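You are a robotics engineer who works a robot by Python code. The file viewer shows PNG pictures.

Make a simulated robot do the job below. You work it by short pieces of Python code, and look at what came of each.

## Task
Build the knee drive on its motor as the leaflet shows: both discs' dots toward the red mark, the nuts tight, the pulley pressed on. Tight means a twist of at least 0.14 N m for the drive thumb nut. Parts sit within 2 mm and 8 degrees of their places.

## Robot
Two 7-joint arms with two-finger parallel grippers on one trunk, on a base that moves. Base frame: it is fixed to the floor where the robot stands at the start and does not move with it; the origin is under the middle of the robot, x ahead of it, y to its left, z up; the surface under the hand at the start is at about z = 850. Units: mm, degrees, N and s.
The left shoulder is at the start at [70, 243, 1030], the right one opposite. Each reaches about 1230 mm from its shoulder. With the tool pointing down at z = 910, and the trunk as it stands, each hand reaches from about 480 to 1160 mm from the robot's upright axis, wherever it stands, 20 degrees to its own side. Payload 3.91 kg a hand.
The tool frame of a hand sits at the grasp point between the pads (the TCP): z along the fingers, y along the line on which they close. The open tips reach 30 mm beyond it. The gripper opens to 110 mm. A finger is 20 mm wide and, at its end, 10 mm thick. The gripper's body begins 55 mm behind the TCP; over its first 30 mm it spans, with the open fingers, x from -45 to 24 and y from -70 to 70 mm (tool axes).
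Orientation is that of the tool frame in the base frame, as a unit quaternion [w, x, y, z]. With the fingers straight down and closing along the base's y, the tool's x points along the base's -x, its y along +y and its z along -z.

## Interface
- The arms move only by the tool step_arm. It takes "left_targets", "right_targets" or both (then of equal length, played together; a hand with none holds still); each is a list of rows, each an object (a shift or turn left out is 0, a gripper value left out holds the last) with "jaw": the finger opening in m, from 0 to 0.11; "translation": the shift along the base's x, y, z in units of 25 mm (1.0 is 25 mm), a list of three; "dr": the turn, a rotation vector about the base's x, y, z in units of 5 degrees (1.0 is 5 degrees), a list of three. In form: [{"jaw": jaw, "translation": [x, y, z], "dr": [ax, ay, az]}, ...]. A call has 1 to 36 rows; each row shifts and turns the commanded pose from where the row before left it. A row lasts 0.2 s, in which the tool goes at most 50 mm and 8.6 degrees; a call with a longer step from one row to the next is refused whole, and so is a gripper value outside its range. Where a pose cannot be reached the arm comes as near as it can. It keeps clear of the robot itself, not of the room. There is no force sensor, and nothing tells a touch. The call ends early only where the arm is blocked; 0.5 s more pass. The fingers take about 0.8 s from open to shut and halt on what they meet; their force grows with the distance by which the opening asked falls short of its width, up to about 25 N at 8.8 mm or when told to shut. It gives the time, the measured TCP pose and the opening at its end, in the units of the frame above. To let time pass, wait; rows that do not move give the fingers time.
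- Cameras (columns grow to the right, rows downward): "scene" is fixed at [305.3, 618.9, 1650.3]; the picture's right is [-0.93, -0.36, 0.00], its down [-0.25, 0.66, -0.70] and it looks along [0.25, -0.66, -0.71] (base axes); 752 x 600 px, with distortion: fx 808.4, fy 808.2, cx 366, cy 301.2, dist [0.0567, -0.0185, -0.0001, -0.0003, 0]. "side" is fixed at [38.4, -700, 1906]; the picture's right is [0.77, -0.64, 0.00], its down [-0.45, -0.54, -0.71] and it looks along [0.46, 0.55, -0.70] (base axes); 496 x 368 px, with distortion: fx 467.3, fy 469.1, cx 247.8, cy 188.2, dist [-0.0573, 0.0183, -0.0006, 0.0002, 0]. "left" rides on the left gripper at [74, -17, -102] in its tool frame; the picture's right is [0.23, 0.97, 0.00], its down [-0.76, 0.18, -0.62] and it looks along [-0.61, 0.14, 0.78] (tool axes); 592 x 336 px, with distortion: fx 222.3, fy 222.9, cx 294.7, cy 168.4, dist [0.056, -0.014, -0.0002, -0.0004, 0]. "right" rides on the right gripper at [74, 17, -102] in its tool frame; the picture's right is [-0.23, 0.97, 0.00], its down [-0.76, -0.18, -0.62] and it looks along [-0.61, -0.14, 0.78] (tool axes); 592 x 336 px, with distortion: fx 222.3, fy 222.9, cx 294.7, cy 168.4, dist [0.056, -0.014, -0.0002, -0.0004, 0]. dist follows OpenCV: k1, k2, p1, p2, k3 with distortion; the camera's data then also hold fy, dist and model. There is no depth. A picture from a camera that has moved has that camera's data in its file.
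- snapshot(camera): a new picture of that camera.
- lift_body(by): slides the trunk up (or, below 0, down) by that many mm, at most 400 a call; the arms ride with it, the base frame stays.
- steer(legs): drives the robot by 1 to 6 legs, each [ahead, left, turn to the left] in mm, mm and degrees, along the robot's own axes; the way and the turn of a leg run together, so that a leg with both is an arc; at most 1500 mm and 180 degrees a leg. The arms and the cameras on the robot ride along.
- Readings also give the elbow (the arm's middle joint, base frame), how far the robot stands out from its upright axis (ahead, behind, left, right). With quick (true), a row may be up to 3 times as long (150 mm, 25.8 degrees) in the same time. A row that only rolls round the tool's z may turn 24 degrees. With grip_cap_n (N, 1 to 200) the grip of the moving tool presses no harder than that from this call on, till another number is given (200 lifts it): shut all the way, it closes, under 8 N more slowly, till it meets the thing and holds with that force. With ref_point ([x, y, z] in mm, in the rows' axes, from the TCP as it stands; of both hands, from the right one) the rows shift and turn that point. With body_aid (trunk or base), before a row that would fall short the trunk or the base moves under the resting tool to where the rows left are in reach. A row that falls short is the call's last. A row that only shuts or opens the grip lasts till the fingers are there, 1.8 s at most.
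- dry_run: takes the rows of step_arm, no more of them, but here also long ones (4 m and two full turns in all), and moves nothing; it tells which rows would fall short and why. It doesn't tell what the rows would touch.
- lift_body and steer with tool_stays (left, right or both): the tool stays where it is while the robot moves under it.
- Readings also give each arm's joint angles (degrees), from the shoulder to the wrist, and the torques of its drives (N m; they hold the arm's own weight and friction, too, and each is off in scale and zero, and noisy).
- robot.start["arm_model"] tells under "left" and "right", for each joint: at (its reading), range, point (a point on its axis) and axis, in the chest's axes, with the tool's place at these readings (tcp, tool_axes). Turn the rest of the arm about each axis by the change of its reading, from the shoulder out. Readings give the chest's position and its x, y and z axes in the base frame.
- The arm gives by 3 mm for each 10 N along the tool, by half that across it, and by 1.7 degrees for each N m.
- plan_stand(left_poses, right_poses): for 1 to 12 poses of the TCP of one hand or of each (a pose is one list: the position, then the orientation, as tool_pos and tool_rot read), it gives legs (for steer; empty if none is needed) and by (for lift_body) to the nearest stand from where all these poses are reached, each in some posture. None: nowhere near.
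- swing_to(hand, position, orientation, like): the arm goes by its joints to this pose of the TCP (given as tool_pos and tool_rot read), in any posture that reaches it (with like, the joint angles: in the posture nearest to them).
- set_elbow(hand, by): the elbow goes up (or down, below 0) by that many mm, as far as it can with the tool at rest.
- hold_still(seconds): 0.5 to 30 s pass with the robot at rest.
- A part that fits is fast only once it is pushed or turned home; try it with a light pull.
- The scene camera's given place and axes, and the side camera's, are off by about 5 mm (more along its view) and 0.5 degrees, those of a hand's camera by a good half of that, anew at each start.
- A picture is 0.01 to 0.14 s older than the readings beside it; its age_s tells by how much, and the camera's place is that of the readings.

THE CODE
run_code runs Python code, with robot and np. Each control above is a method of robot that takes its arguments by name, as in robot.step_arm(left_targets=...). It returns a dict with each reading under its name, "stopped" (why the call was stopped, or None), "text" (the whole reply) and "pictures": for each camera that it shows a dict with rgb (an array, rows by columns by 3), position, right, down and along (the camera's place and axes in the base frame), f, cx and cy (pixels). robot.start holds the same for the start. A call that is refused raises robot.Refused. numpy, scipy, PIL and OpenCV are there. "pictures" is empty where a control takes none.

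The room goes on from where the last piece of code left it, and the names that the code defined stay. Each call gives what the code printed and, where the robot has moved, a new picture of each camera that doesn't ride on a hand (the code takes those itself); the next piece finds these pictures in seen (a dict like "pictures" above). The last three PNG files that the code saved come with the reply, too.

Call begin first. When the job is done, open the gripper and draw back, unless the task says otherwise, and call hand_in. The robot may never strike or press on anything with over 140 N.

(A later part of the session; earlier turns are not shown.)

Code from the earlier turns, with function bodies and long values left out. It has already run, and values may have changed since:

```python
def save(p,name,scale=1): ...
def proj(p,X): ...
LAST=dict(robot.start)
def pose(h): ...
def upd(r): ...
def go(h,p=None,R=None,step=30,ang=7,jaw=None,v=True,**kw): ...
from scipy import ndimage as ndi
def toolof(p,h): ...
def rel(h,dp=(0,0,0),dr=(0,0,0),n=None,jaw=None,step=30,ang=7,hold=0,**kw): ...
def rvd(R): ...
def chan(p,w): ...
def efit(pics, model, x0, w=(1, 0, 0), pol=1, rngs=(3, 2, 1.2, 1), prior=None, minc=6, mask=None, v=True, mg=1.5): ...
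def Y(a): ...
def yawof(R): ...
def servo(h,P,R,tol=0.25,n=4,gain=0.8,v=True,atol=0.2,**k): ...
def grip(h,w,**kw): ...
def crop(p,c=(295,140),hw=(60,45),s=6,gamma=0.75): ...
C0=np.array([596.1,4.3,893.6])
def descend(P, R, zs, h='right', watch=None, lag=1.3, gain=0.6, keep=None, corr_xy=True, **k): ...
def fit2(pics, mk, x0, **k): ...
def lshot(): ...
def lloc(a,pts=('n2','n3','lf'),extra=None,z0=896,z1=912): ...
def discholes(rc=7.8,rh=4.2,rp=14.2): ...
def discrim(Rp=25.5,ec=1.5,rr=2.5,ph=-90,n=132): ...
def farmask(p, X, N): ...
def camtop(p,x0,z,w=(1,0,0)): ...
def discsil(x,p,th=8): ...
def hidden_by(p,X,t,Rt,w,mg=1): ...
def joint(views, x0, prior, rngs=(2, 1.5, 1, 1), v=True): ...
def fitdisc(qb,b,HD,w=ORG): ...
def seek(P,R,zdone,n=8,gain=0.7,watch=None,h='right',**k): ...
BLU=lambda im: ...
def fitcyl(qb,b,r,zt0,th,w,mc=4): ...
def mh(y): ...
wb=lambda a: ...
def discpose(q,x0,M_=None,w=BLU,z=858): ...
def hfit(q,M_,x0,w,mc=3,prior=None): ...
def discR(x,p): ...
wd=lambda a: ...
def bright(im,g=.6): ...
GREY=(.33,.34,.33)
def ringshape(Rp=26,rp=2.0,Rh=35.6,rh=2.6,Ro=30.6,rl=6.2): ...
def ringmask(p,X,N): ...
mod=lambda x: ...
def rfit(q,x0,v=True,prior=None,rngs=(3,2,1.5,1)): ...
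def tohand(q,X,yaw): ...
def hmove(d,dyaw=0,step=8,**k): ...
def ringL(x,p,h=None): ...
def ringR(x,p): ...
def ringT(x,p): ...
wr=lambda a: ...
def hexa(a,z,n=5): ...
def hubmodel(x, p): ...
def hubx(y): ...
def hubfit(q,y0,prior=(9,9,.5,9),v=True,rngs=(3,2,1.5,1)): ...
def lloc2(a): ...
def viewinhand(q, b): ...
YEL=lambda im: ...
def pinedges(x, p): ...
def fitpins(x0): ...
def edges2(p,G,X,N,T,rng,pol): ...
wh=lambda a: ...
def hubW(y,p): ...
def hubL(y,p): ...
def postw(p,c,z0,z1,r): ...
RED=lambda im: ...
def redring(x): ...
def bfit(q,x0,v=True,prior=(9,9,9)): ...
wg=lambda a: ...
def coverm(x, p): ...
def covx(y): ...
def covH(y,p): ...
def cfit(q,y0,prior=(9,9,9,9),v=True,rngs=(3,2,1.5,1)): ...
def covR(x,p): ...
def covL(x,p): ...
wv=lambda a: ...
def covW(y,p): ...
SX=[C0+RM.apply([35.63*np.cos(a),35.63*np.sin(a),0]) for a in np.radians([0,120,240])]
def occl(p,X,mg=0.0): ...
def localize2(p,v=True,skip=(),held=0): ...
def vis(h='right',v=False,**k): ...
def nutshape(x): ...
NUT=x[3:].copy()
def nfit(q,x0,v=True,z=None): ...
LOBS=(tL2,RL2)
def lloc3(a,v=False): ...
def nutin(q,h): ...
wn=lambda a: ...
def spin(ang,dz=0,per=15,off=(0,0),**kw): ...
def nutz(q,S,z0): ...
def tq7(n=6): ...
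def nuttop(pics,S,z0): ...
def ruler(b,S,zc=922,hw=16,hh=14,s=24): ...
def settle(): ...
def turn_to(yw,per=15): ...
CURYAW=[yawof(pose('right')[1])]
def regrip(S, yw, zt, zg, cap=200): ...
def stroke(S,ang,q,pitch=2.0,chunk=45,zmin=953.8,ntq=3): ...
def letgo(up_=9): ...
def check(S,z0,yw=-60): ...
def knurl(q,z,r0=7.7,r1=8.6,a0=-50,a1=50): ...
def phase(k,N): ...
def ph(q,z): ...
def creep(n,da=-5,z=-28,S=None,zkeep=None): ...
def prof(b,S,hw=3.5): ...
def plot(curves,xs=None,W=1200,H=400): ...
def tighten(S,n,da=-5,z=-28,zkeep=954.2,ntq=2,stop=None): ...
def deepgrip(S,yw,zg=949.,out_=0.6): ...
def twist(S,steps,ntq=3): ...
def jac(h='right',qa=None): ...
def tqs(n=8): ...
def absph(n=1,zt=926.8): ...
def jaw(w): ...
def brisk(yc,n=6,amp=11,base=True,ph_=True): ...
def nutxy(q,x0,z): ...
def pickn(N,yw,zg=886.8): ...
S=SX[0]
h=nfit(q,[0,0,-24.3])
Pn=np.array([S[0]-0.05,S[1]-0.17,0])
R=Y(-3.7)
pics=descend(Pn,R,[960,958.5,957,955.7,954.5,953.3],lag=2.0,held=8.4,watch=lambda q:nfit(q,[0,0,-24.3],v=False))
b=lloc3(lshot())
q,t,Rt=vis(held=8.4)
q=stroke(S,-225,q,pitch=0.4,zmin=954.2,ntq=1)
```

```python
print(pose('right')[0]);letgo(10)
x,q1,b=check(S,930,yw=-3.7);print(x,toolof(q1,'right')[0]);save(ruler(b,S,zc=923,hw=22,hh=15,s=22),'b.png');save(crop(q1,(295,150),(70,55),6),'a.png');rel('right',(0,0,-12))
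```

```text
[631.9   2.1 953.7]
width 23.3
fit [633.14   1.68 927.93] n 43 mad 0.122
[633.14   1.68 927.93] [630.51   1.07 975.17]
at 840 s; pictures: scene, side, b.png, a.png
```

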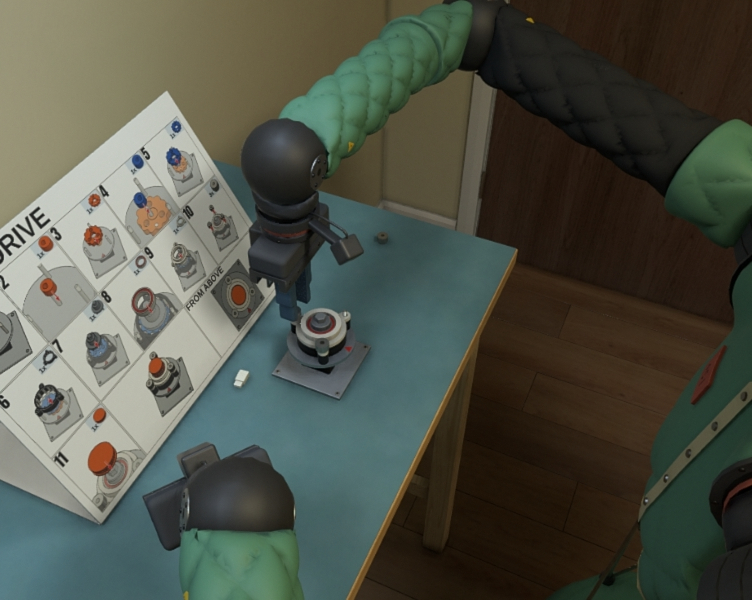

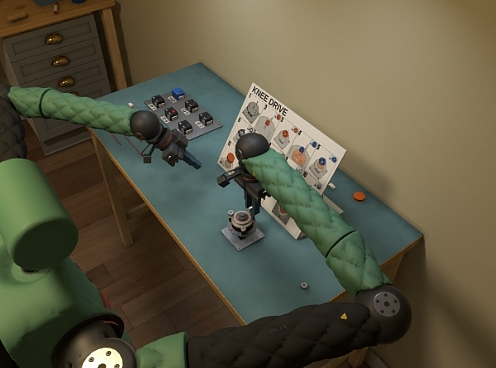

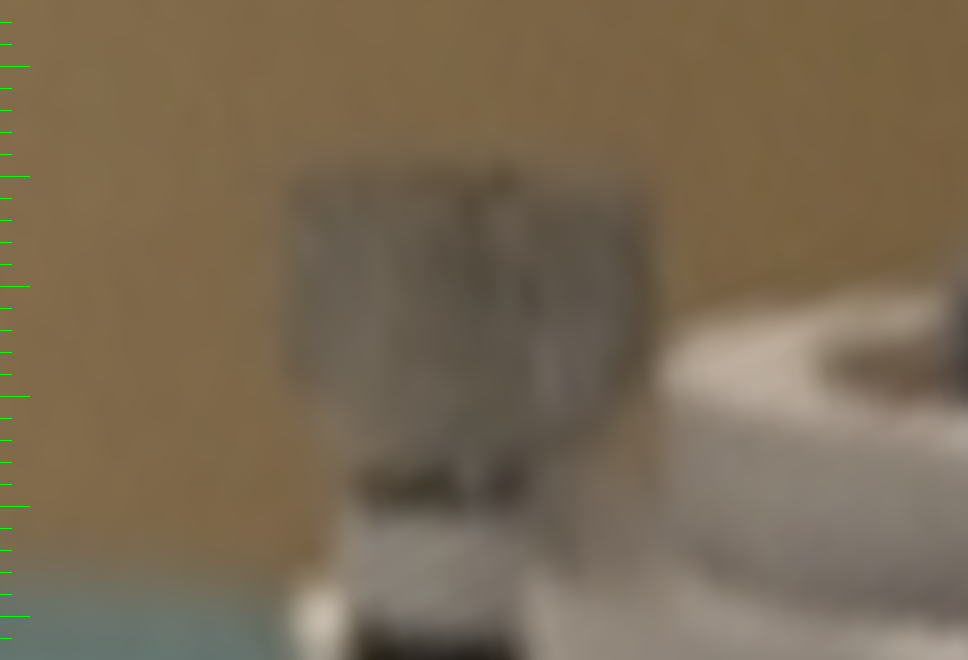

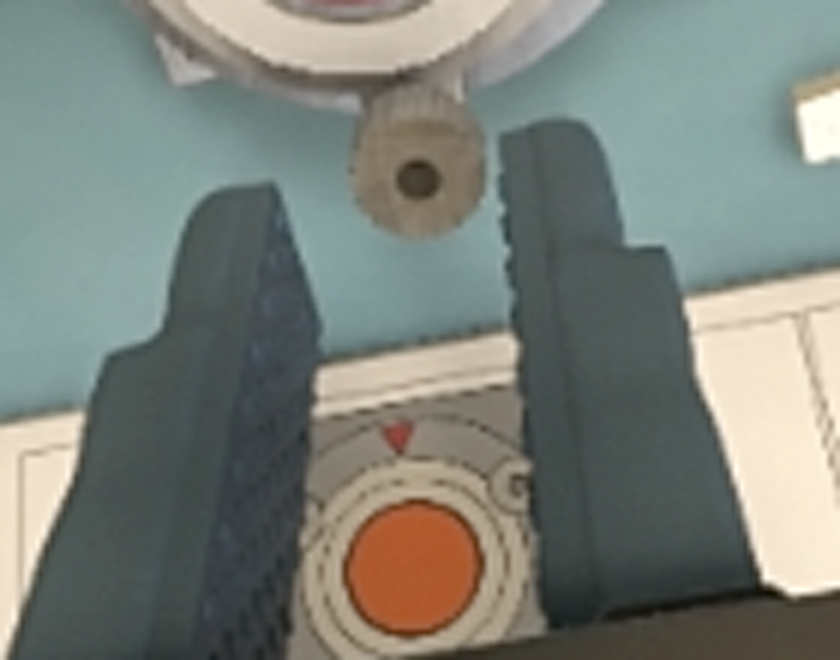

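```python
for zt,zg in((930,955.8),(929.4,955.4)):
    z_,q,t,Rt=regrip(S,72,zt,zg)
    q=stroke(S,-270,q,pitch=0.4,zmin=953.9,ntq=1);print(pose('right')[0]);letgo(10)
x,q1,b=check(S,929,yw=-3.7);print(x,toolof(q1,'right')[0]);save(ruler(b,S,zc=923,hw=22,hh=15,s=22),'b.png');rel('right',(0,0,-12))
```

```text
fit [632.72   1.95 928.8 ] n 49 mad 0.135
width 15.8
gripped at [633.55   0.83 956.39] off [ 1.89 -1.2 ]
yaw 26.8 z 954.02 err [1.15 1.2 ] tq (0.13, 0.0) w 15.8 (1, 70)
yaw -18.5 z 953.46 err [1.15 0.69] tq (-0.06, 0.0) w 15.7 (3, 78)
low
[632.2   2.4 953.1]
width 23.4
fit [632.72   1.9  928.45] n 47 mad 0.143
width 16.0
gripped at [633.62   1.55 956.89] off [ 1.96 -0.48]
yaw 26.0 z 954.52 err [1.02 1.83] tq (-0.14, 0.0) w 15.9 (0, 69)
yaw -19.1 z 954.66 err [1.81 0.93] tq (0.06, 0.0) w 16.0 (3, 78)
yaw -64.0 z 954.10 err [ 1.77 -0.37] tq (-0.19, 0.0) w 16.0 (1, 62)
yaw -108.9 z 954.35 err [ 1.26 -1.05] tq (-0.11, 0.0) w 16.0 (3, 21)
yaw -154.2 z 954.25 err [ 0.14 -1.03] tq (-0.06, 0.0) w 16.0 (2, 5)
yaw 160.9 z 953.93 err [-1.22 -0.8 ] tq (-0.32, 0.0) w 16.0 (2, 14)
[631.1   2.2 952.4]
width 22.8
fit [631.69   2.21 929.88] n 46 mad 0.126
[631.69   2.21 929.88] [630.14   4.71 976.28]
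at 872 s; pictures: scene, side, b.png
```

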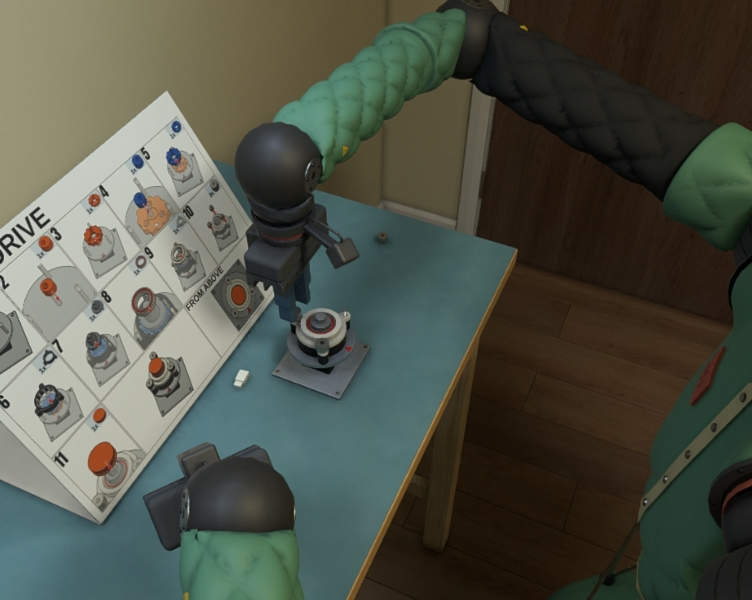

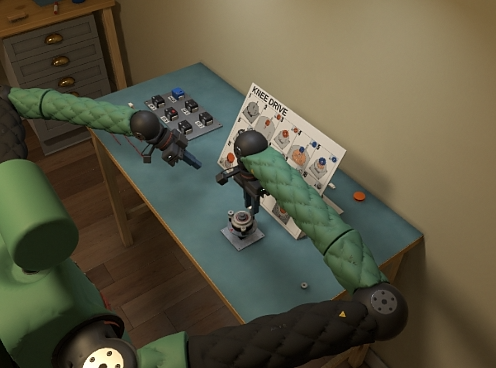

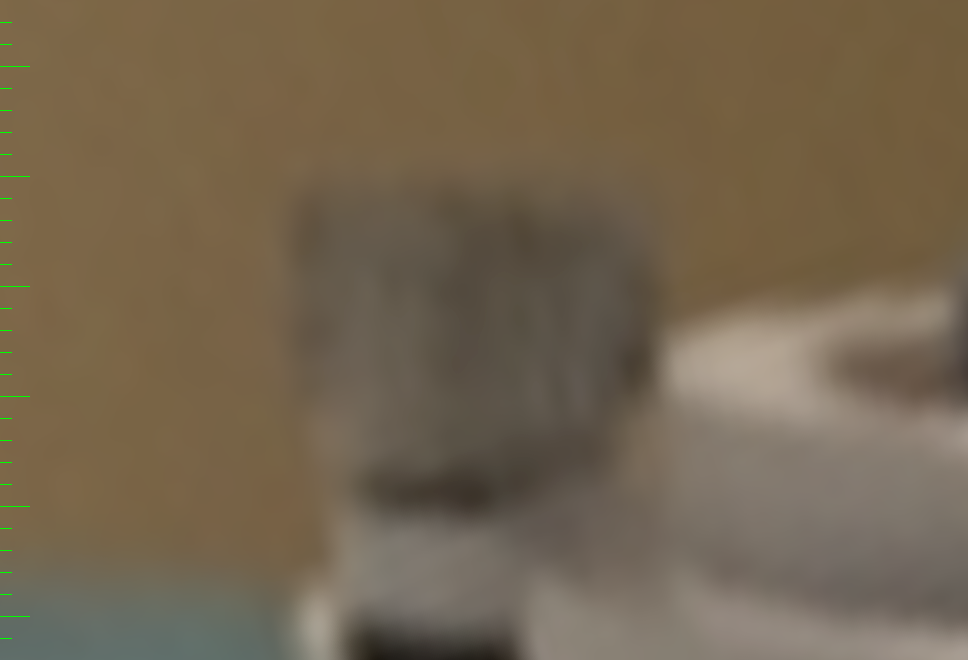

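```python
def regrip2(S,yw,zt,zg,cap=200,clear=7):
    turn_to(yw);settle()
    q,t,Rt=servo('right',[S[0],S[1],zg+clear],Y(yw),n=3,v=False);zc=t[2]
    for z in(zg+3,zg+0.4):
        x=efit([q],lambda x:nutshape([x[0],x[1],zt,*NUT]),S[:2],w=GREY,pol=0,rngs=(2,1.5,1),minc=2,v=False);ref=(x+S[:2])/2
        d=np.r_[(ref-t[:2])*.6,z-zc];zc=z;rel('right',d,step=4);q,t,Rt=vis(held=8.4)
    pre=t.copy();grip('right',0,grip_cap_n=cap);q,t,Rt=vis(held=8.4);print('nut seen',x-S[:2],'pre',pre-[S[0],S[1],0],'gripped',t-[S[0],S[1],0],q['q'],'reading z',pose('right')[0][2])
    return q,t,Rt
def stroke2(S,ang,chunk=45,dz=0,per=12):
    n=int(round(abs(ang)/chunk))
    for i in range(n):
        a=ang/n;spin(a,dz=dz/n,per=per);CURYAW[0]+=a;tq=LAST['right_joint torques'][6]
        q,t,Rt=vis(held=8.4);print('yaw %.0f'%CURYAW[0],t-[S[0],S[1],0],'tq',tq,'w',LAST['right_width'],q['q'],'rz',pose('right')[0][2],'rot',rvd(Rt*Y(CURYAW[0]).inv()))
    return q
q,t,Rt=regrip2(S,5,929.4,955.2);q=stroke2(S,-225);letgo(9)
```

```text
width 15.7
nut seen [ 0.13 -0.07] pre [  0.01  -0.43 956.27] gripped [  0.44  -0.28 955.69] (0, 71) reading z 954.3
yaw -40 [  0.44   0.16 955.58] tq -0.5 w 15.6 (1, 73) rz 954.2 rot [0.05 0.28 0.99]
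yaw -85 [  1.13   0.76 955.83] tq -0.37 w 15.6 (3, 44) rz 954.2 rot [-0.19  0.3   0.84]
yaw -130 [  0.07  -0.1  955.72] tq -0.14 w 15.6 (3, 7) rz 954.1 rot [ 0.03 -0.04  0.79]
yaw -175 [ -0.2   -0.87 955.85] tq -0.27 w 15.3 (2, 0) rz 955.4 rot [ 0.31 -0.31  0.55]
yaw -220 [  0.4    0.42 955.05] tq -0.16 w 15.3 (2, 21) rz 955.3 rot [-0.41  0.37 -0.34]
width 23.2
at 883 s; pictures: scene, side
```

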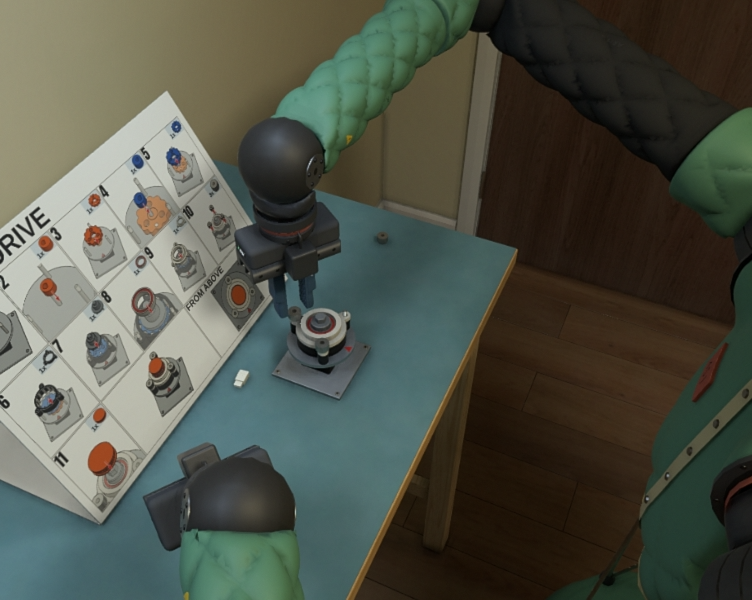

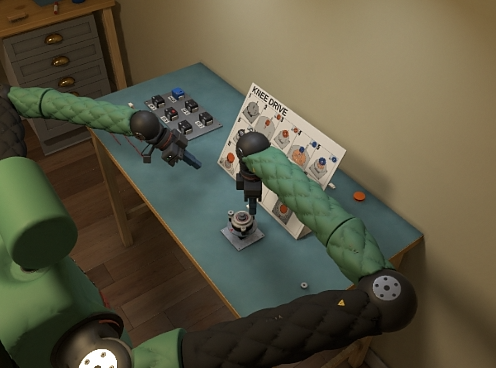

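```python
for zt in(928.9,928.4):
    q,t,Rt=regrip2(S,0,zt,954.8);q=stroke2(S,-220,chunk=55);letgo(9)
x,q1,b=check(S,928,yw=-3.7);print(x,toolof(q1,'right')[0]);save(ruler(b,S,zc=923,hw=22,hh=15,s=22),'b.png');rel('right',(0,0,-12))
```

```text
width 15.4
nut seen [ 0.09 -0.06] pre [  0.2    0.09 955.52] gripped [  0.58  -0.1  954.78] (1, 76) reading z 954.7
yaw -55 [  0.49   0.05 954.21] tq -0.22 w 15.4 (1, 63) rz 954.6 rot [-0.2   0.26  0.35]
yaw -110 [  0.91   0.25 954.77] tq -0.36 w 15.3 (3, 21) rz 954.3 rot [-0.49  0.55  0.37]
yaw -165 [ -0.03   0.1  954.96] tq -0.28 w 15.3 (3, 1) rz 954.2 rot [-0.33  0.09  0.93]
yaw -220 [  0.12  -0.16 953.86] tq -0.22 w 15.3 (2, 21) rz 954.1 rot [-0.08 -0.2   0.28]
width 23.3
width 15.7
nut seen [ 0.01 -0.03] pre [ -0.24  -0.5  954.85] gripped [  0.08  -0.13 954.36] (1, 74) reading z 953.8
yaw -55 [  0.08   0.57 953.89] tq -0.22 w 15.7 (1, 63) rz 953.6 rot [-0.2   0.13  0.75]
yaw -110 [  0.25   0.85 953.22] tq -0.08 w 15.7 (3, 23) rz 953.5 rot [-0.27  0.2   0.02]
yaw -165 [  0.4    0.15 954.35] tq -0.13 w 15.6 (3, 1) rz 953.8 rot [-0.01 -0.15  0.17]
yaw -220 [ -0.22  -2.57 953.73] tq -0.3 w 15.7 (3, 23) rz 954.3 rot [ 1.15 -1.07 -0.87]
width 23.5
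fit [631.74   2.09 928.16] n 52 mad 0.128
[631.74   2.09 928.16] [631.5    1.97 975.44]
at 915 s; pictures: scene, side, b.png
```

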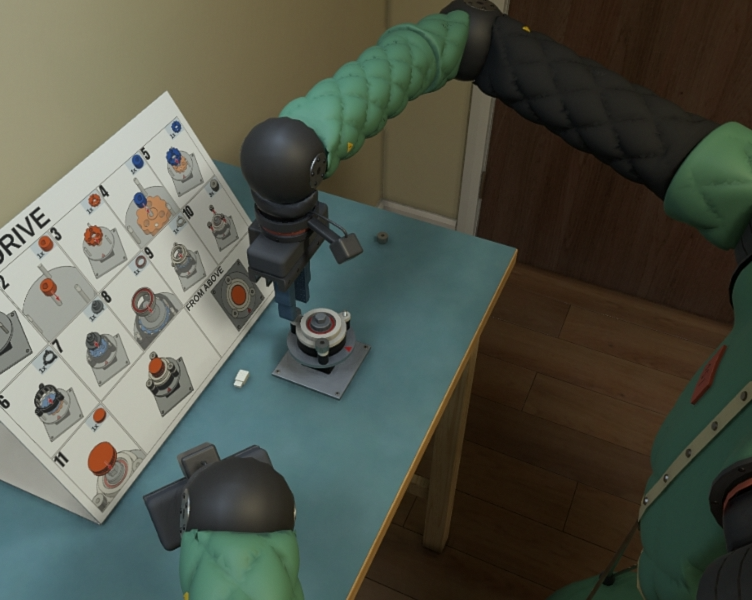

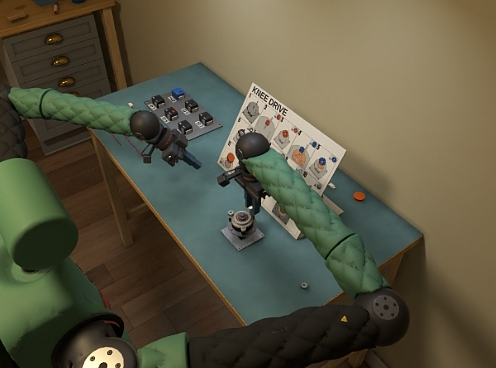

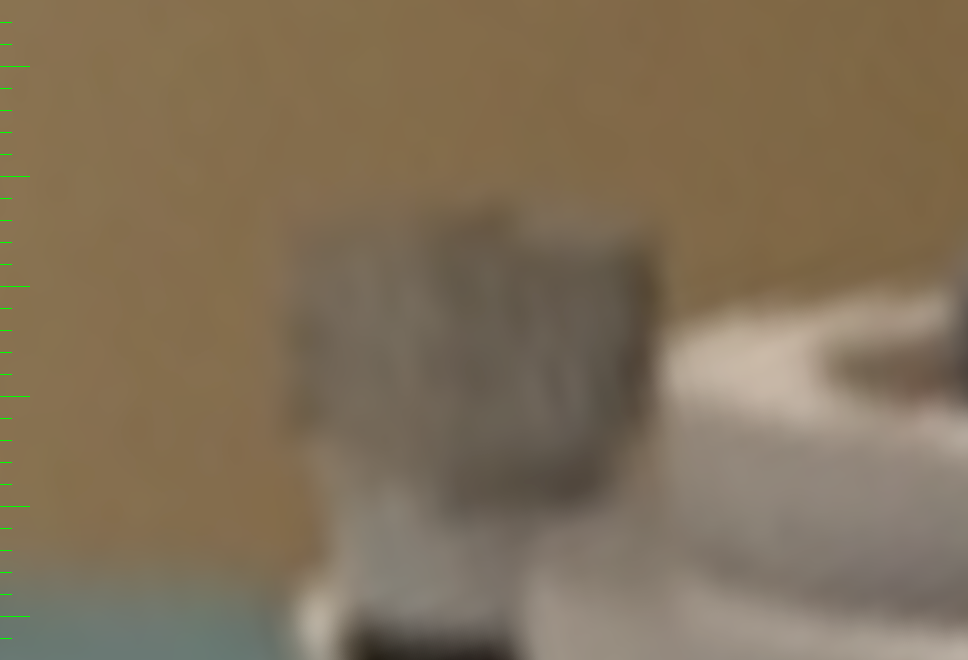

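```python
for zt in(927.8,927.3):
    q,t,Rt=regrip2(S,0,zt,955.1,cap=9);q=stroke2(S,-170,chunk=57,dz=0.3);letgo(9)
x,q1,b=check(S,927,yw=-3.7);print(x,toolof(q1,'right')[0]);save(ruler(b,S,zc=923,hw=22,hh=15,s=22),'b.png');rel('right',(0,0,-12))
```

```text
width 16.1
nut seen [ 0.22 -0.12] pre [  0.23   0.4  955.9 ] gripped [ -0.09  -0.28 955.22] (1, 77) reading z 955.3
yaw -57 [  0.51   0.24 955.04] tq -0.21 w 16.1 (1, 63) rz 955.6 rot [-0.12  0.5   0.94]
yaw -113 [  0.91   0.74 955.64] tq -0.19 w 16.1 (3, 22) rz 956.5 rot [-0.29  0.32 -0.06]
yaw -170 [  0.19  -0.34 956.07] tq -0.31 w 16.4 (3, 0) rz 955.7 rot [-0.13  0.33  0.87]
width 23.0
width 16.2
nut seen [ 0.33 -0.1 ] pre [ -0.05  -0.26 955.88] gripped [  0.01  -0.45 955.78] (1, 76) reading z 956.1
yaw -57 [  0.43  -0.33 955.16] tq -0.13 w 16.0 (1, 63) rz 956.0 rot [-0.   -0.23  0.33]
yaw -113 [  1.62   0.02 955.53] tq -0.13 w 16.5 (3, 23) rz 955.0 rot [-0.88  0.95  0.89]
yaw -170 [ -0.12  -0.02 955.94] tq -0.14 w 16.1 (3, 0) rz 955.5 rot [-0.31  0.43  0.52]
width 23.3
fit [631.79   2.15 927.92] n 41 mad 0.178
[631.79   2.15 927.92] [632.24   1.57 976.55]
at 942 s; pictures: scene, side, b.png
```

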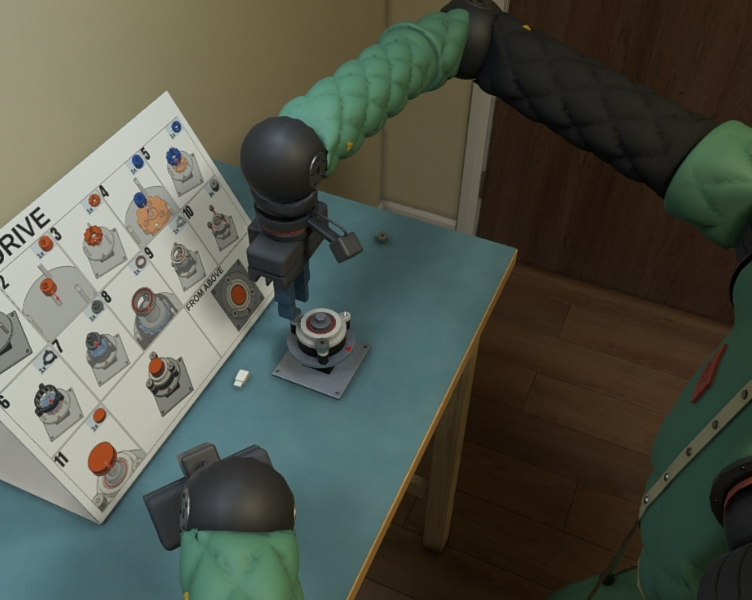

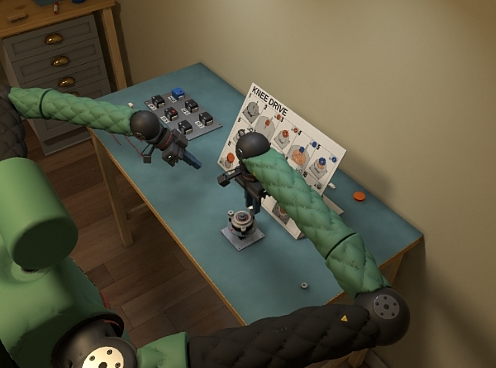

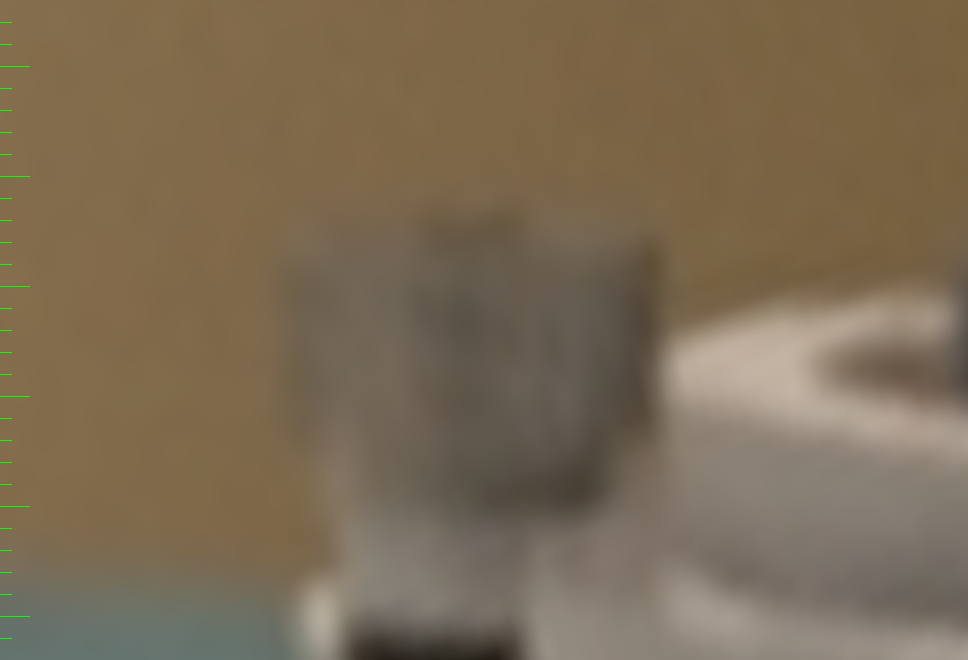

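```python
def deeppos(S,yc,zg=949.,out_=0.5):
    u=np.array([S[0]-C0[0],S[1]-C0[1],0]);u/=np.linalg.norm(u);P=np.array([S[0],S[1],0])+u*out_
    turn_to(yc);settle();q,t,Rt=servo('right',P+[0,0,961],Y(yc),n=3,v=True)
    descend(P,Y(yc),[956,952.5,zg-.6],lag=2.2,held=8.4)
    return P
def aph(zt=927.2,n=2):
    v=[]
    for i in range(n):
        q,t,Rt=vis(held=8.4);p_,a_=ph(q,zt-t[2]);v.append(a_*np.exp(2j*np.pi*(p_+yawof(Rt))/12))
    v=np.mean(v,0);return (np.angle(v)/2/np.pi*12)%12,abs(v),t-[S[0],S[1],0],q
YC=-3.7;P=deeppos(S,YC)
for i in range(3): print(aph()[:3])
save(crop(aph()[3],(295,150),(70,55),6),'a.png')
```

```text
servo 3 left over [0.31 0.48 0.34] [-0.09  0.08  0.16]
z cmd 956.0 lag -0.23 xy err [0.14 0.57] rot [ 0.07  0.   -0.17] w 23.3 
z cmd 952.5 lag 0.32 xy err [-0.45 -0.22] rot [ 0.07 -0.45 -0.27] w 23.3 
z cmd 948.4 lag 0.75 xy err [ 0.52 -0.12] rot [ 0.04 -0.38 -0.27] w 23.3 
(array([ 0.99, 10.53,  8.64]), array([6.65, 2.51, 5.09]), array([  1.01,  -0.14, 949.19]))
(array([ 0.85, 10.64,  8.59]), array([6.95, 3.34, 4.99]), array([  1.02,  -0.14, 949.18]))
(array([ 0.92, 10.46,  8.45]), array([6.73, 3.  , 5.1 ]), array([  1.02,  -0.14, 949.17]))
at 946 s; pictures: scene, side, a.png
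```

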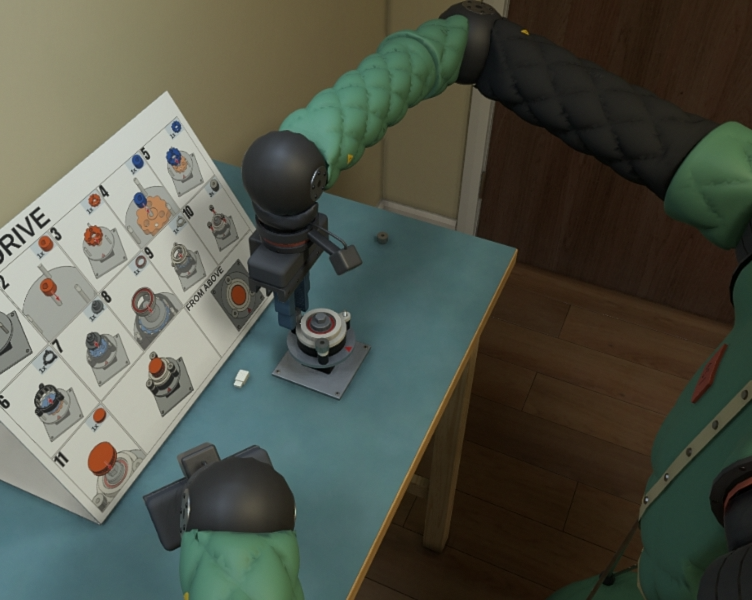

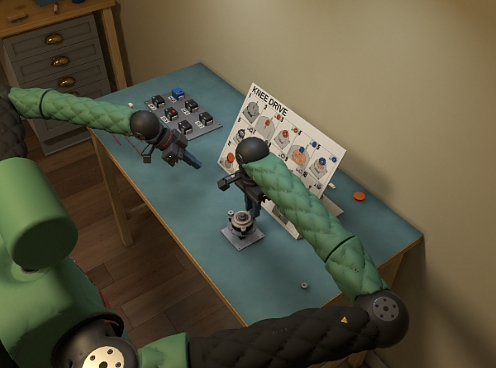

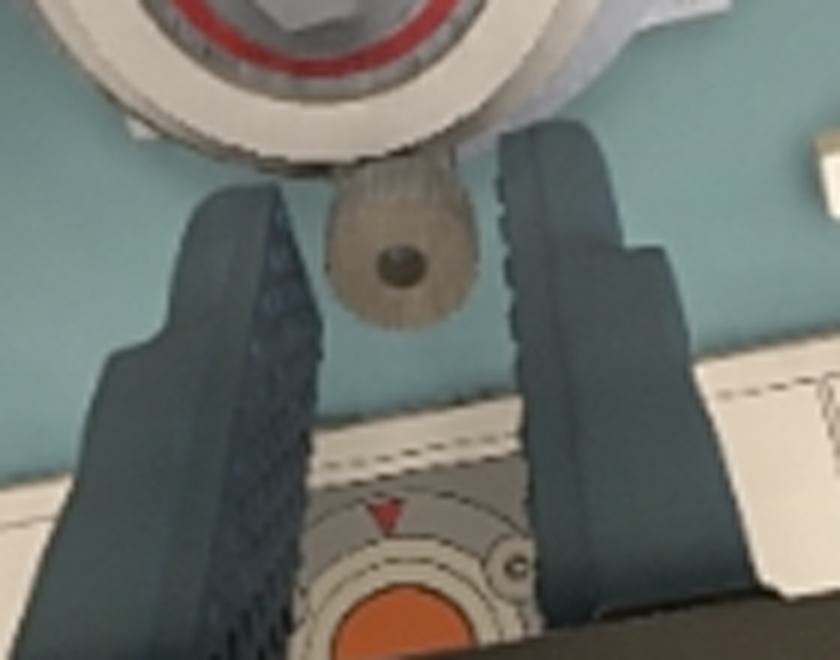

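```python
PH=[aph()[0]];TOT=[0.]
def nudge(cap,amp=8,per=8,zt=927.2):
    turn_to(YC+amp,per=22);upd(robot.step_arm(right_targets=[{'jaw':0}],grip_cap_n=cap));w=LAST['right_width'];turn_to(YC,per=per);tq=LAST['right_joint torques'][6]
    upd(robot.step_arm(right_targets=[{'jaw':.023}],grip_cap_n=200));p_,a_,t,q=aph(zt)
    d=(PH[-1]-p_+2)%12-2;PH.append(p_);dd=np.average(d,weights=a_**2);TOT.append(TOT[-1]+dd)
    print('cap',cap,'w',w,'tq',tq,'adv',d.round(1),'tot %.1f'%TOT[-1],a_.round(0),t)
    return dd
for cap in(9,13):
    for k in range(5):
        if nudge(cap)<0.8 and k>0:break
```

```text
cap 9 w 16.6 tq -0.04 adv [0.2 4.8 0.7] tot 0.6 [8. 2. 4.] [  0.46   0.28 948.69]
cap 9 w 16.7 tq -0.36 adv [ 3.7 -1.4 -0.9] tot 0.2 [3. 4. 5.] [ -2.29   0.93 952.66]
cap 13 w 16.3 tq -0.02 adv [8.6 3.1 1. ] tot 6.4 [7. 5. 3.] [  0.67   0.64 949.33]
cap 13 w 16.2 tq -0.15 adv [-0.7  8.9 -0.5] tot 6.9 [8. 3. 5.] [  0.85   0.13 948.45]
at 958 s; pictures: scene, side
```

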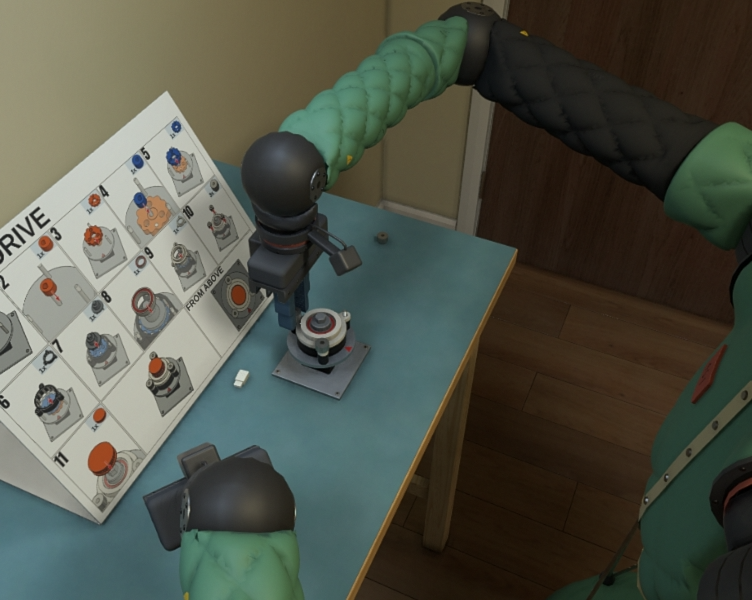

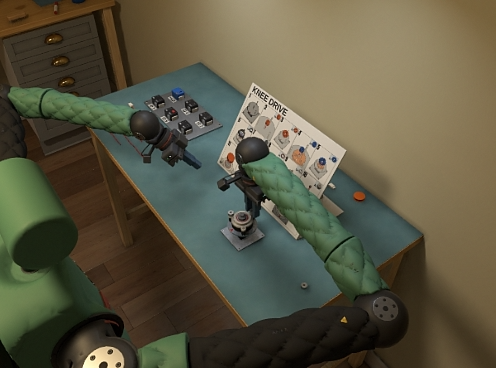

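```python
for cap in(17,17,21,21,200,200,200,200): nudge(cap)
print(np.array(PH))
```

```text
cap 17 w 16.1 tq -0.19 adv [6.2 3.1 5.8] tot 13.0 [6. 1. 3.] [  0.72   0.69 948.88]
cap 17 w 16.1 tq -0.23 adv [6.7 0.3 8.9] tot 19.5 [8. 2. 3.] [  0.88   0.58 948.53]
cap 21 w 15.6 tq -0.19 adv [7.6 3.3 3.4] tot 26.9 [9. 2. 1.] [  0.6    0.81 948.92]
cap 21 w 15.7 tq -0.08 adv [2.8 7.7 6.1] tot 30.1 [10.  1.  3.] [  1.13   0.72 948.5 ]
cap 200 w 15.8 tq -0.1 adv [ 1.8 -1.2  0.2] tot 31.1 [7. 4. 1.] [  0.78   0.54 948.44]
cap 200 w 16.1 tq -0.26 adv [0.  1.3 1. ] tot 31.4 [9. 4. 2.] [  0.68   0.64 947.94]
cap 200 w 16.0 tq -0.08 adv [ 0.  -1.7  1. ] tot 31.2 [7. 4. 3.] [  0.52  -0.05 948.5 ]
cap 200 w 15.8 tq -0.14 adv [0.1 3.3 0.4] tot 31.9 [7. 3. 2.] [  0.75   0.64 949.12]
[[ 0.83 10.61  8.52]
 [ 0.6   5.84  7.83]
 [ 8.89  7.26  8.72]
 [ 0.27  4.2   7.68]
 [ 0.97  7.3   8.15]
 [ 6.79  4.23  2.38]
 [ 0.13  3.88  5.48]
 [ 4.52  0.58  2.11]
 [ 1.72  4.92  8.05]
 [11.93  6.12  7.84]
 [11.93  4.78  6.85]
 [11.92  6.44  5.86]
 [11.79  3.18  5.49]]
at 979 s; pictures: scene, side
```

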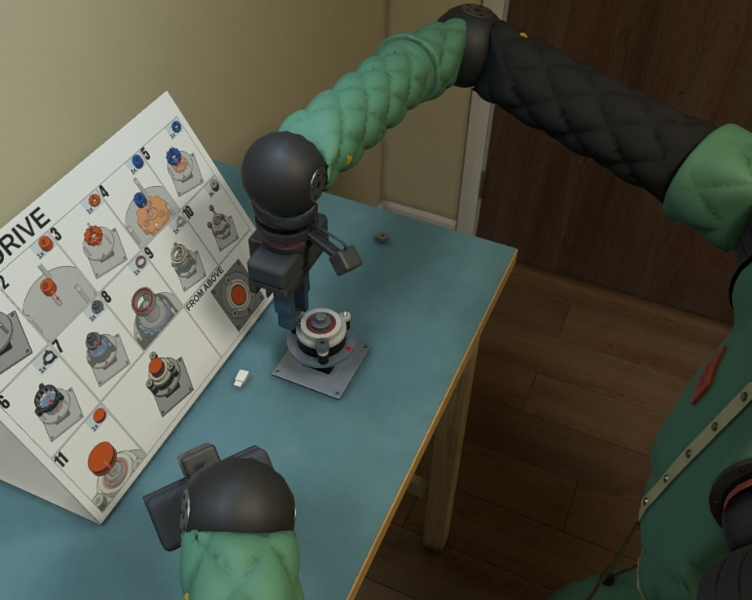

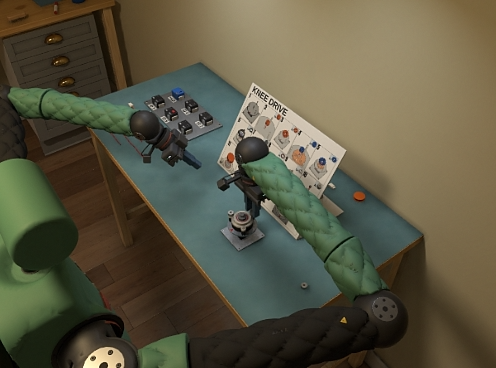

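```python
def bnudge(amp=11,zt=927.2):
    turn_to(YC+amp,per=22);jaw(0);w=LAST['right_width'];turn_to(YC-amp,per=24);tq=LAST['right_joint torques'][6];w2=LAST['right_width']
    jaw(23);turn_to(YC+amp,per=22);turn_to(YC,per=22);t0=LAST['right_joint torques'][6];p_,a_,t,q=aph(zt)
    d=(PH[-1]-p_+2)%12-2;PH.append(p_);TOT.append(TOT[-1]+d[0])
    print('w',w,w2,'tq',tq,'idle',t0,'adv',d.round(1),'tot %.1f'%TOT[-1],a_.round(0),t)
    return tq,t0
TOT.append(0.);r=np.array([bnudge() for k in range(8)]);print(r.mean(0))
```

```text
w 16.1 15.5 tq -0.03 idle -0.23 adv [8.6 8.9 8.2] tot 8.6 [9. 2. 4.] [  0.95   0.23 948.34]
w 16.0 16.1 tq -0.01 idle -0.2 adv [4.2 3.4 3.8] tot 12.8 [5. 3. 3.] [  0.08   0.07 948.21]
w 15.5 15.5 tq 0.06 idle -0.18 adv [5.4 4.5 4. ] tot 18.3 [6. 4. 3.] [  0.31   0.66 949.22]
w 15.7 15.5 tq -0.14 idle -0.31 adv [1.5 1.6 3.7] tot 19.8 [8. 4. 2.] [  0.5   -0.03 948.6 ]
w 15.8 15.5 tq -0.06 idle -0.12 adv [0.3 0.2 0.7] tot 20.1 [7. 4. 3.] [  0.36   0.64 948.47]
w 16.0 15.5 tq -0.03 idle -0.13 adv [ 0.4  3.1 -2. ] tot 20.5 [6. 1. 3.] [  0.84   0.18 948.75]
w 15.9 15.6 tq -0.21 idle -0.24 adv [ 0.5  7.  -0.7] tot 21.0 [8. 3. 4.] [  0.74   0.02 948.47]
w 16.1 15.6 tq 0.1 idle -0.07 adv [-0.2  4.1  1.8] tot 20.8 [7. 4. 2.] [  1.07   0.46 949.24]
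[-0.04 -0.18]
at 1012 s; pictures: scene, side
```

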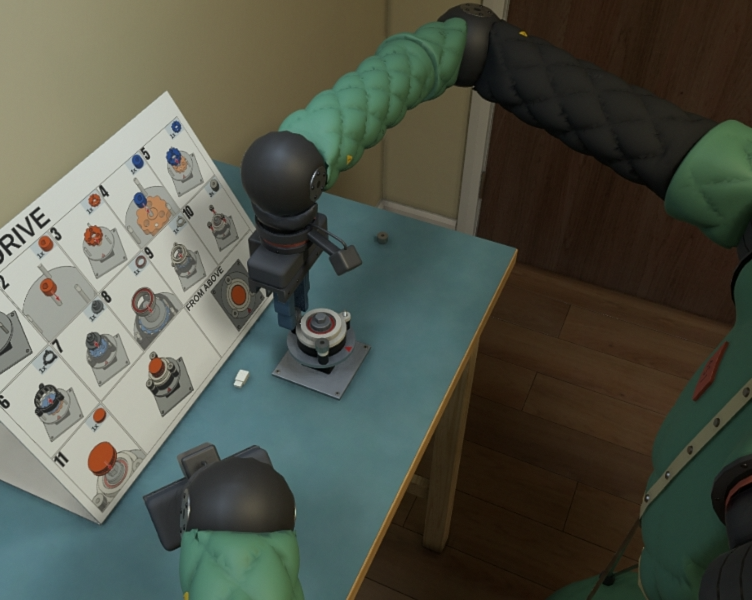

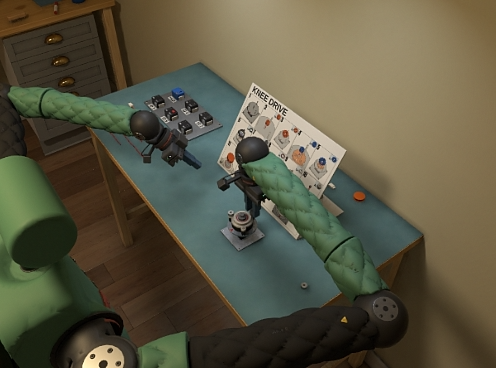

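```python
rel('right',(0,0,14),n=2);grip('right',8)
q,t,Rt=servo('right',[S[0],S[1],961],Y(YC),n=3,held=8.4)
T0=tqs(6);Jv,Jw,_=jac()
def force(n=4):
    T=tqs(n)-T0;return np.linalg.lstsq(Jv[:4],T[:4],rcond=None)[0]
zc=t[2];Pn=np.array([S[0],S[1],0])
for z in(958.5,956,953,949,945,941):
    rel('right',(0,0,z-zc),step=4);zc=z;q,t,Rt=vis(held=8.4);print(z,t-Pn,rvd(Rt*Y(YC).inv()),'F',force(),LAST['right_width'],q['q'])
    if abs(t[2]-957.3)>1.6 and z<956 or np.linalg.norm((t-Pn)[:2])>2.5:break
b=lloc3(lshot());save(ruler(b,S,zc=925,hw=22,hh=15,s=22),'b.png');save(crop(q,(295,150),(70,55),6),'a.png')
```

```text
width 8.9
servo 3 left over [ 0.72 -0.12 -0.58] [ 0.16  0.18 -0.33]
958.5 [  0.23   0.07 958.56] [-0.13 -0.2   0.3 ] F [-0.39 -1.28  0.34] 8.9 (2, 78)
956 [ -0.78   0.08 958.13] [-0.14 -0.68  0.2 ] F [ 1.39 -0.32 -5.79] 8.9 (1, 78)
953 [ -0.75  -0.04 957.97] [-0.11 -0.75  0.19] F [  1.59   4.45 -13.49] 8.9 (1, 76)
949 [ -0.76   0.11 958.02] [-0.23 -0.82  0.16] F [  1.47   3.51 -23.11] 8.9 (1, 77)
945 [ -0.79   0.16 958.  ] [-0.21 -0.9   0.16] F [  4.59   0.2  -32.98] 8.9 (1, 77)
941 [ -0.8    0.1  958.03] [-0.15 -0.94  0.17] F [  4.28   1.04 -42.12] 8.9 (1, 77)
at 1033 s; pictures: scene, side, b.png, a.png
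```

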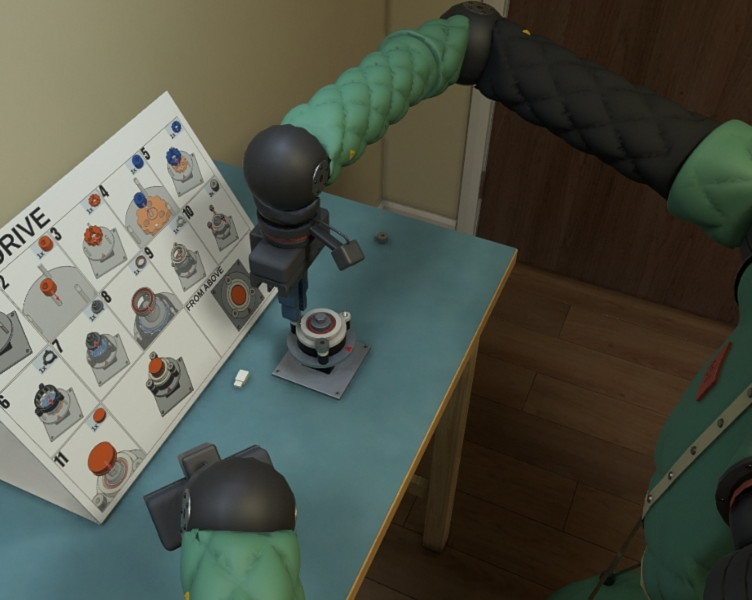

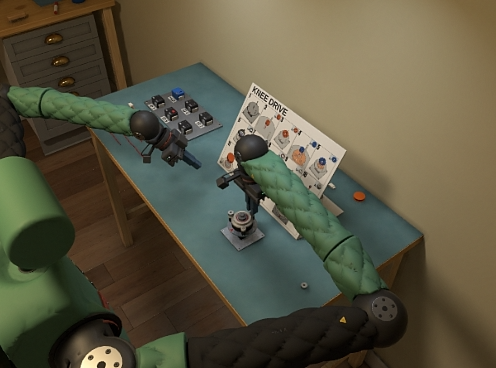

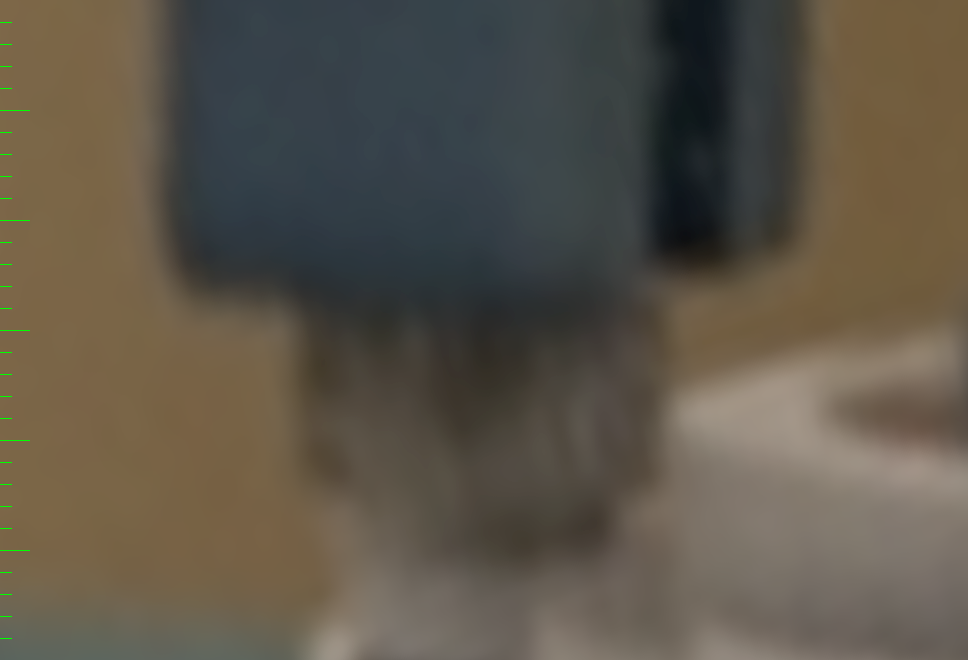

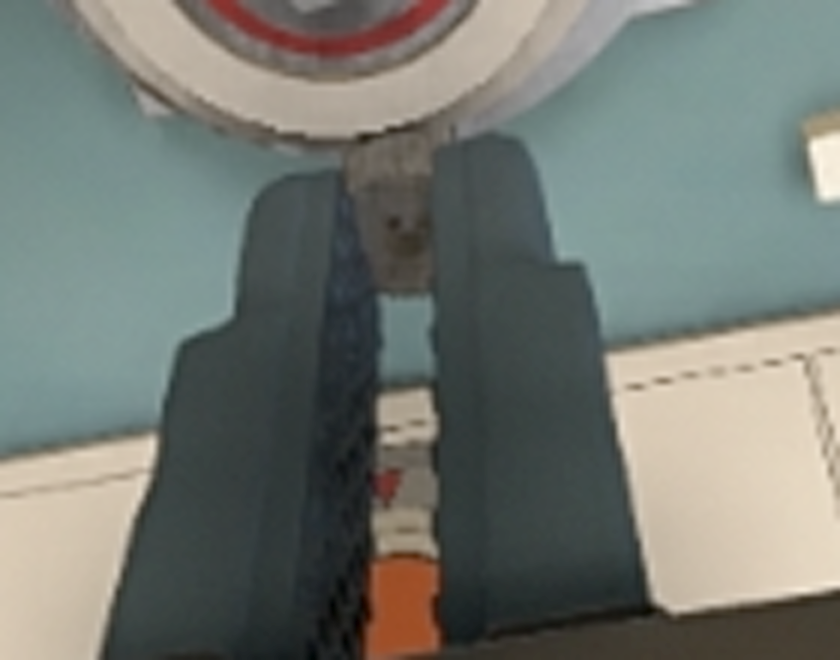

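```python
def wph(q,S,zt=927.3,half=24):
    G=chan(q,GREY);c=q['position'];az=np.arctan2(c[1]-S[1],c[0]-S[0]);a=az+np.radians(np.arange(-half-12,half+12.1,.5));fl=0
    for dz in(1.5,2.5,3.5,4.5,5.5,6.5):
        uv=proj(q,np.c_[S[0]+8.1*np.cos(a),S[1]+8.1*np.sin(a),0*a+zt-dz]);fl=fl+ndi.map_coordinates(G,[uv[:,1],uv[:,0]],order=3)
    fl=fl-ndi.gaussian_filter1d(fl,10,mode='nearest');w=np.hanning(len(a));z=(fl*w*np.exp(1j*30*a)).sum()/w.sum()
    return round((np.angle(z)/2/np.pi*12)%12,1),round(abs(z),1)
print(wph(q,S),wph(vis(held=8.4)[0],S))
for k in range(5):
    turn_to(CURYAW[0]-8,per=8);tq=[LAST['right_joint torques'][6],upd(robot.hold_still(seconds=.5))['right_joint torques'][6]];q,t,Rt=vis(held=8.4)
    print(CURYAW[0],t-Pn,rvd(Rt*Y(CURYAW[0]).inv()),tq,wph(q,S),LAST['right_width'],q['q'])
    if np.linalg.norm((t-Pn)[:2])>2.5 or abs(LAST['right_width']-8.5)>2.5:break
```

```text
(np.float64(7.5), np.float64(5.4)) (np.float64(8.1), np.float64(5.5))
-11.7 [ -0.17   0.49 957.9 ] [-0.34 -0.05  0.25] [-0.18, -0.12] (np.float64(9.9), np.float64(7.5)) 8.8 (3, 81)
-19.7 [ -0.15   0.47 957.74] [-0.32 -0.31  0.19] [-0.08, -0.08] (np.float64(4.5), np.float64(3.3)) 8.8 (3, 78)
-27.7 [  0.02   0.48 957.7 ] [-0.37 -0.39  0.3 ] [-0.18, -0.23] (np.float64(7.4), np.float64(4.2)) 8.8 (3, 75)
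-35.7 [  0.13   0.63 957.6 ] [-0.75 -0.3   0.39] [0.1, -0.05] (np.float64(3.4), np.float64(5.3)) 8.8 (2, 75)
-43.7 [  0.21   0.61 957.52] [-0.53 -0.37  0.66] [-0.09, -0.06] (np.float64(4.6), np.float64(6.4)) 8.8 (1, 74)
at 1038 s; pictures: scene, side
```

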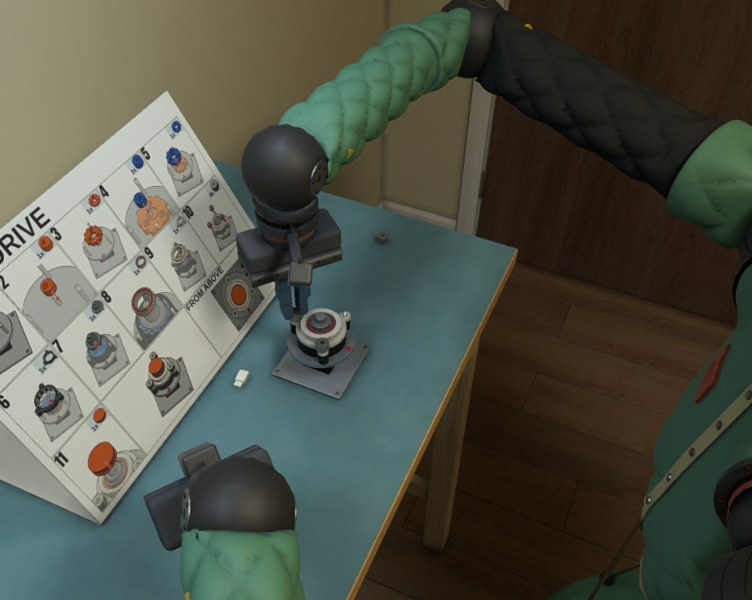

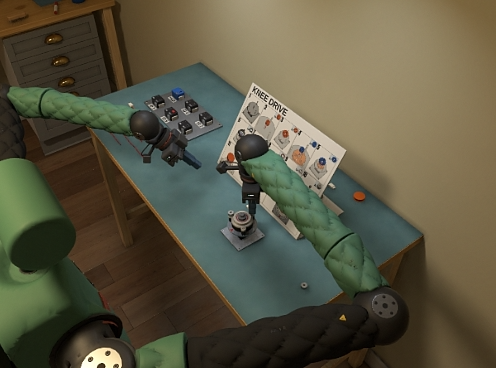

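```python
rel('right',(0,0,21),step=7);grip('right',23);turn_to(YC+10);turn_to(YC)
q,t,Rt=servo('right',[S[0],S[1],961],Y(YC),n=3,held=8.4)
for i in range(3): print('hover',aph()[:3],wph(vis(held=8.4)[0],S))
P=deeppos(S,YC);print('deep',aph()[:3],'before',PH[-3:])
```

```text
width 22.7
servo 3 left over [ 0.24 -0.01  0.04] [ 0.28  0.28 -0.06]
hover (array([3.67, 2.84, 0.43]), array([3.66, 2.26, 3.74]), array([ -0.25,   0.  , 960.98])) (np.float64(11.2), np.float64(5.5))
hover (array([4.26, 3.14, 0.17]), array([3.5 , 1.82, 3.99]), array([ -0.37,  -0.05, 961.02])) (np.float64(11.2), np.float64(7.1))
hover (array([4.01, 2.65, 0.2 ]), array([4.19, 1.91, 3.79]), array([ -0.35,  -0.02, 961.03])) (np.float64(11.4), np.float64(6.4))
servo 3 left over [-0.23 -0.25 -0.35] [ 0.01 -0.12 -0.07]
z cmd 956.0 lag -0.34 xy err [ 0.2  -0.12] rot [-0.05  0.11  0.07] w 22.7 
z cmd 952.5 lag -0.10 xy err [ 0.25 -0.03] rot [-0.1  -0.38 -0.08] w 22.7 
z cmd 948.4 lag 0.02 xy err [-0.14 -0.32] rot [-0.07 -0.37 -0.08] w 22.7 
deep (array([ 4.39, 10.8 , 11.71]), array([7.86, 1.7 , 4.17]), array([  0.36,  -0.36, 948.41])) before [array([ 3.3 ,  5.38, 10.95]), array([ 2.83, 10.36, 11.62]), array([3.  , 6.3 , 9.84])]
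at 1047 s; pictures: scene, side
```

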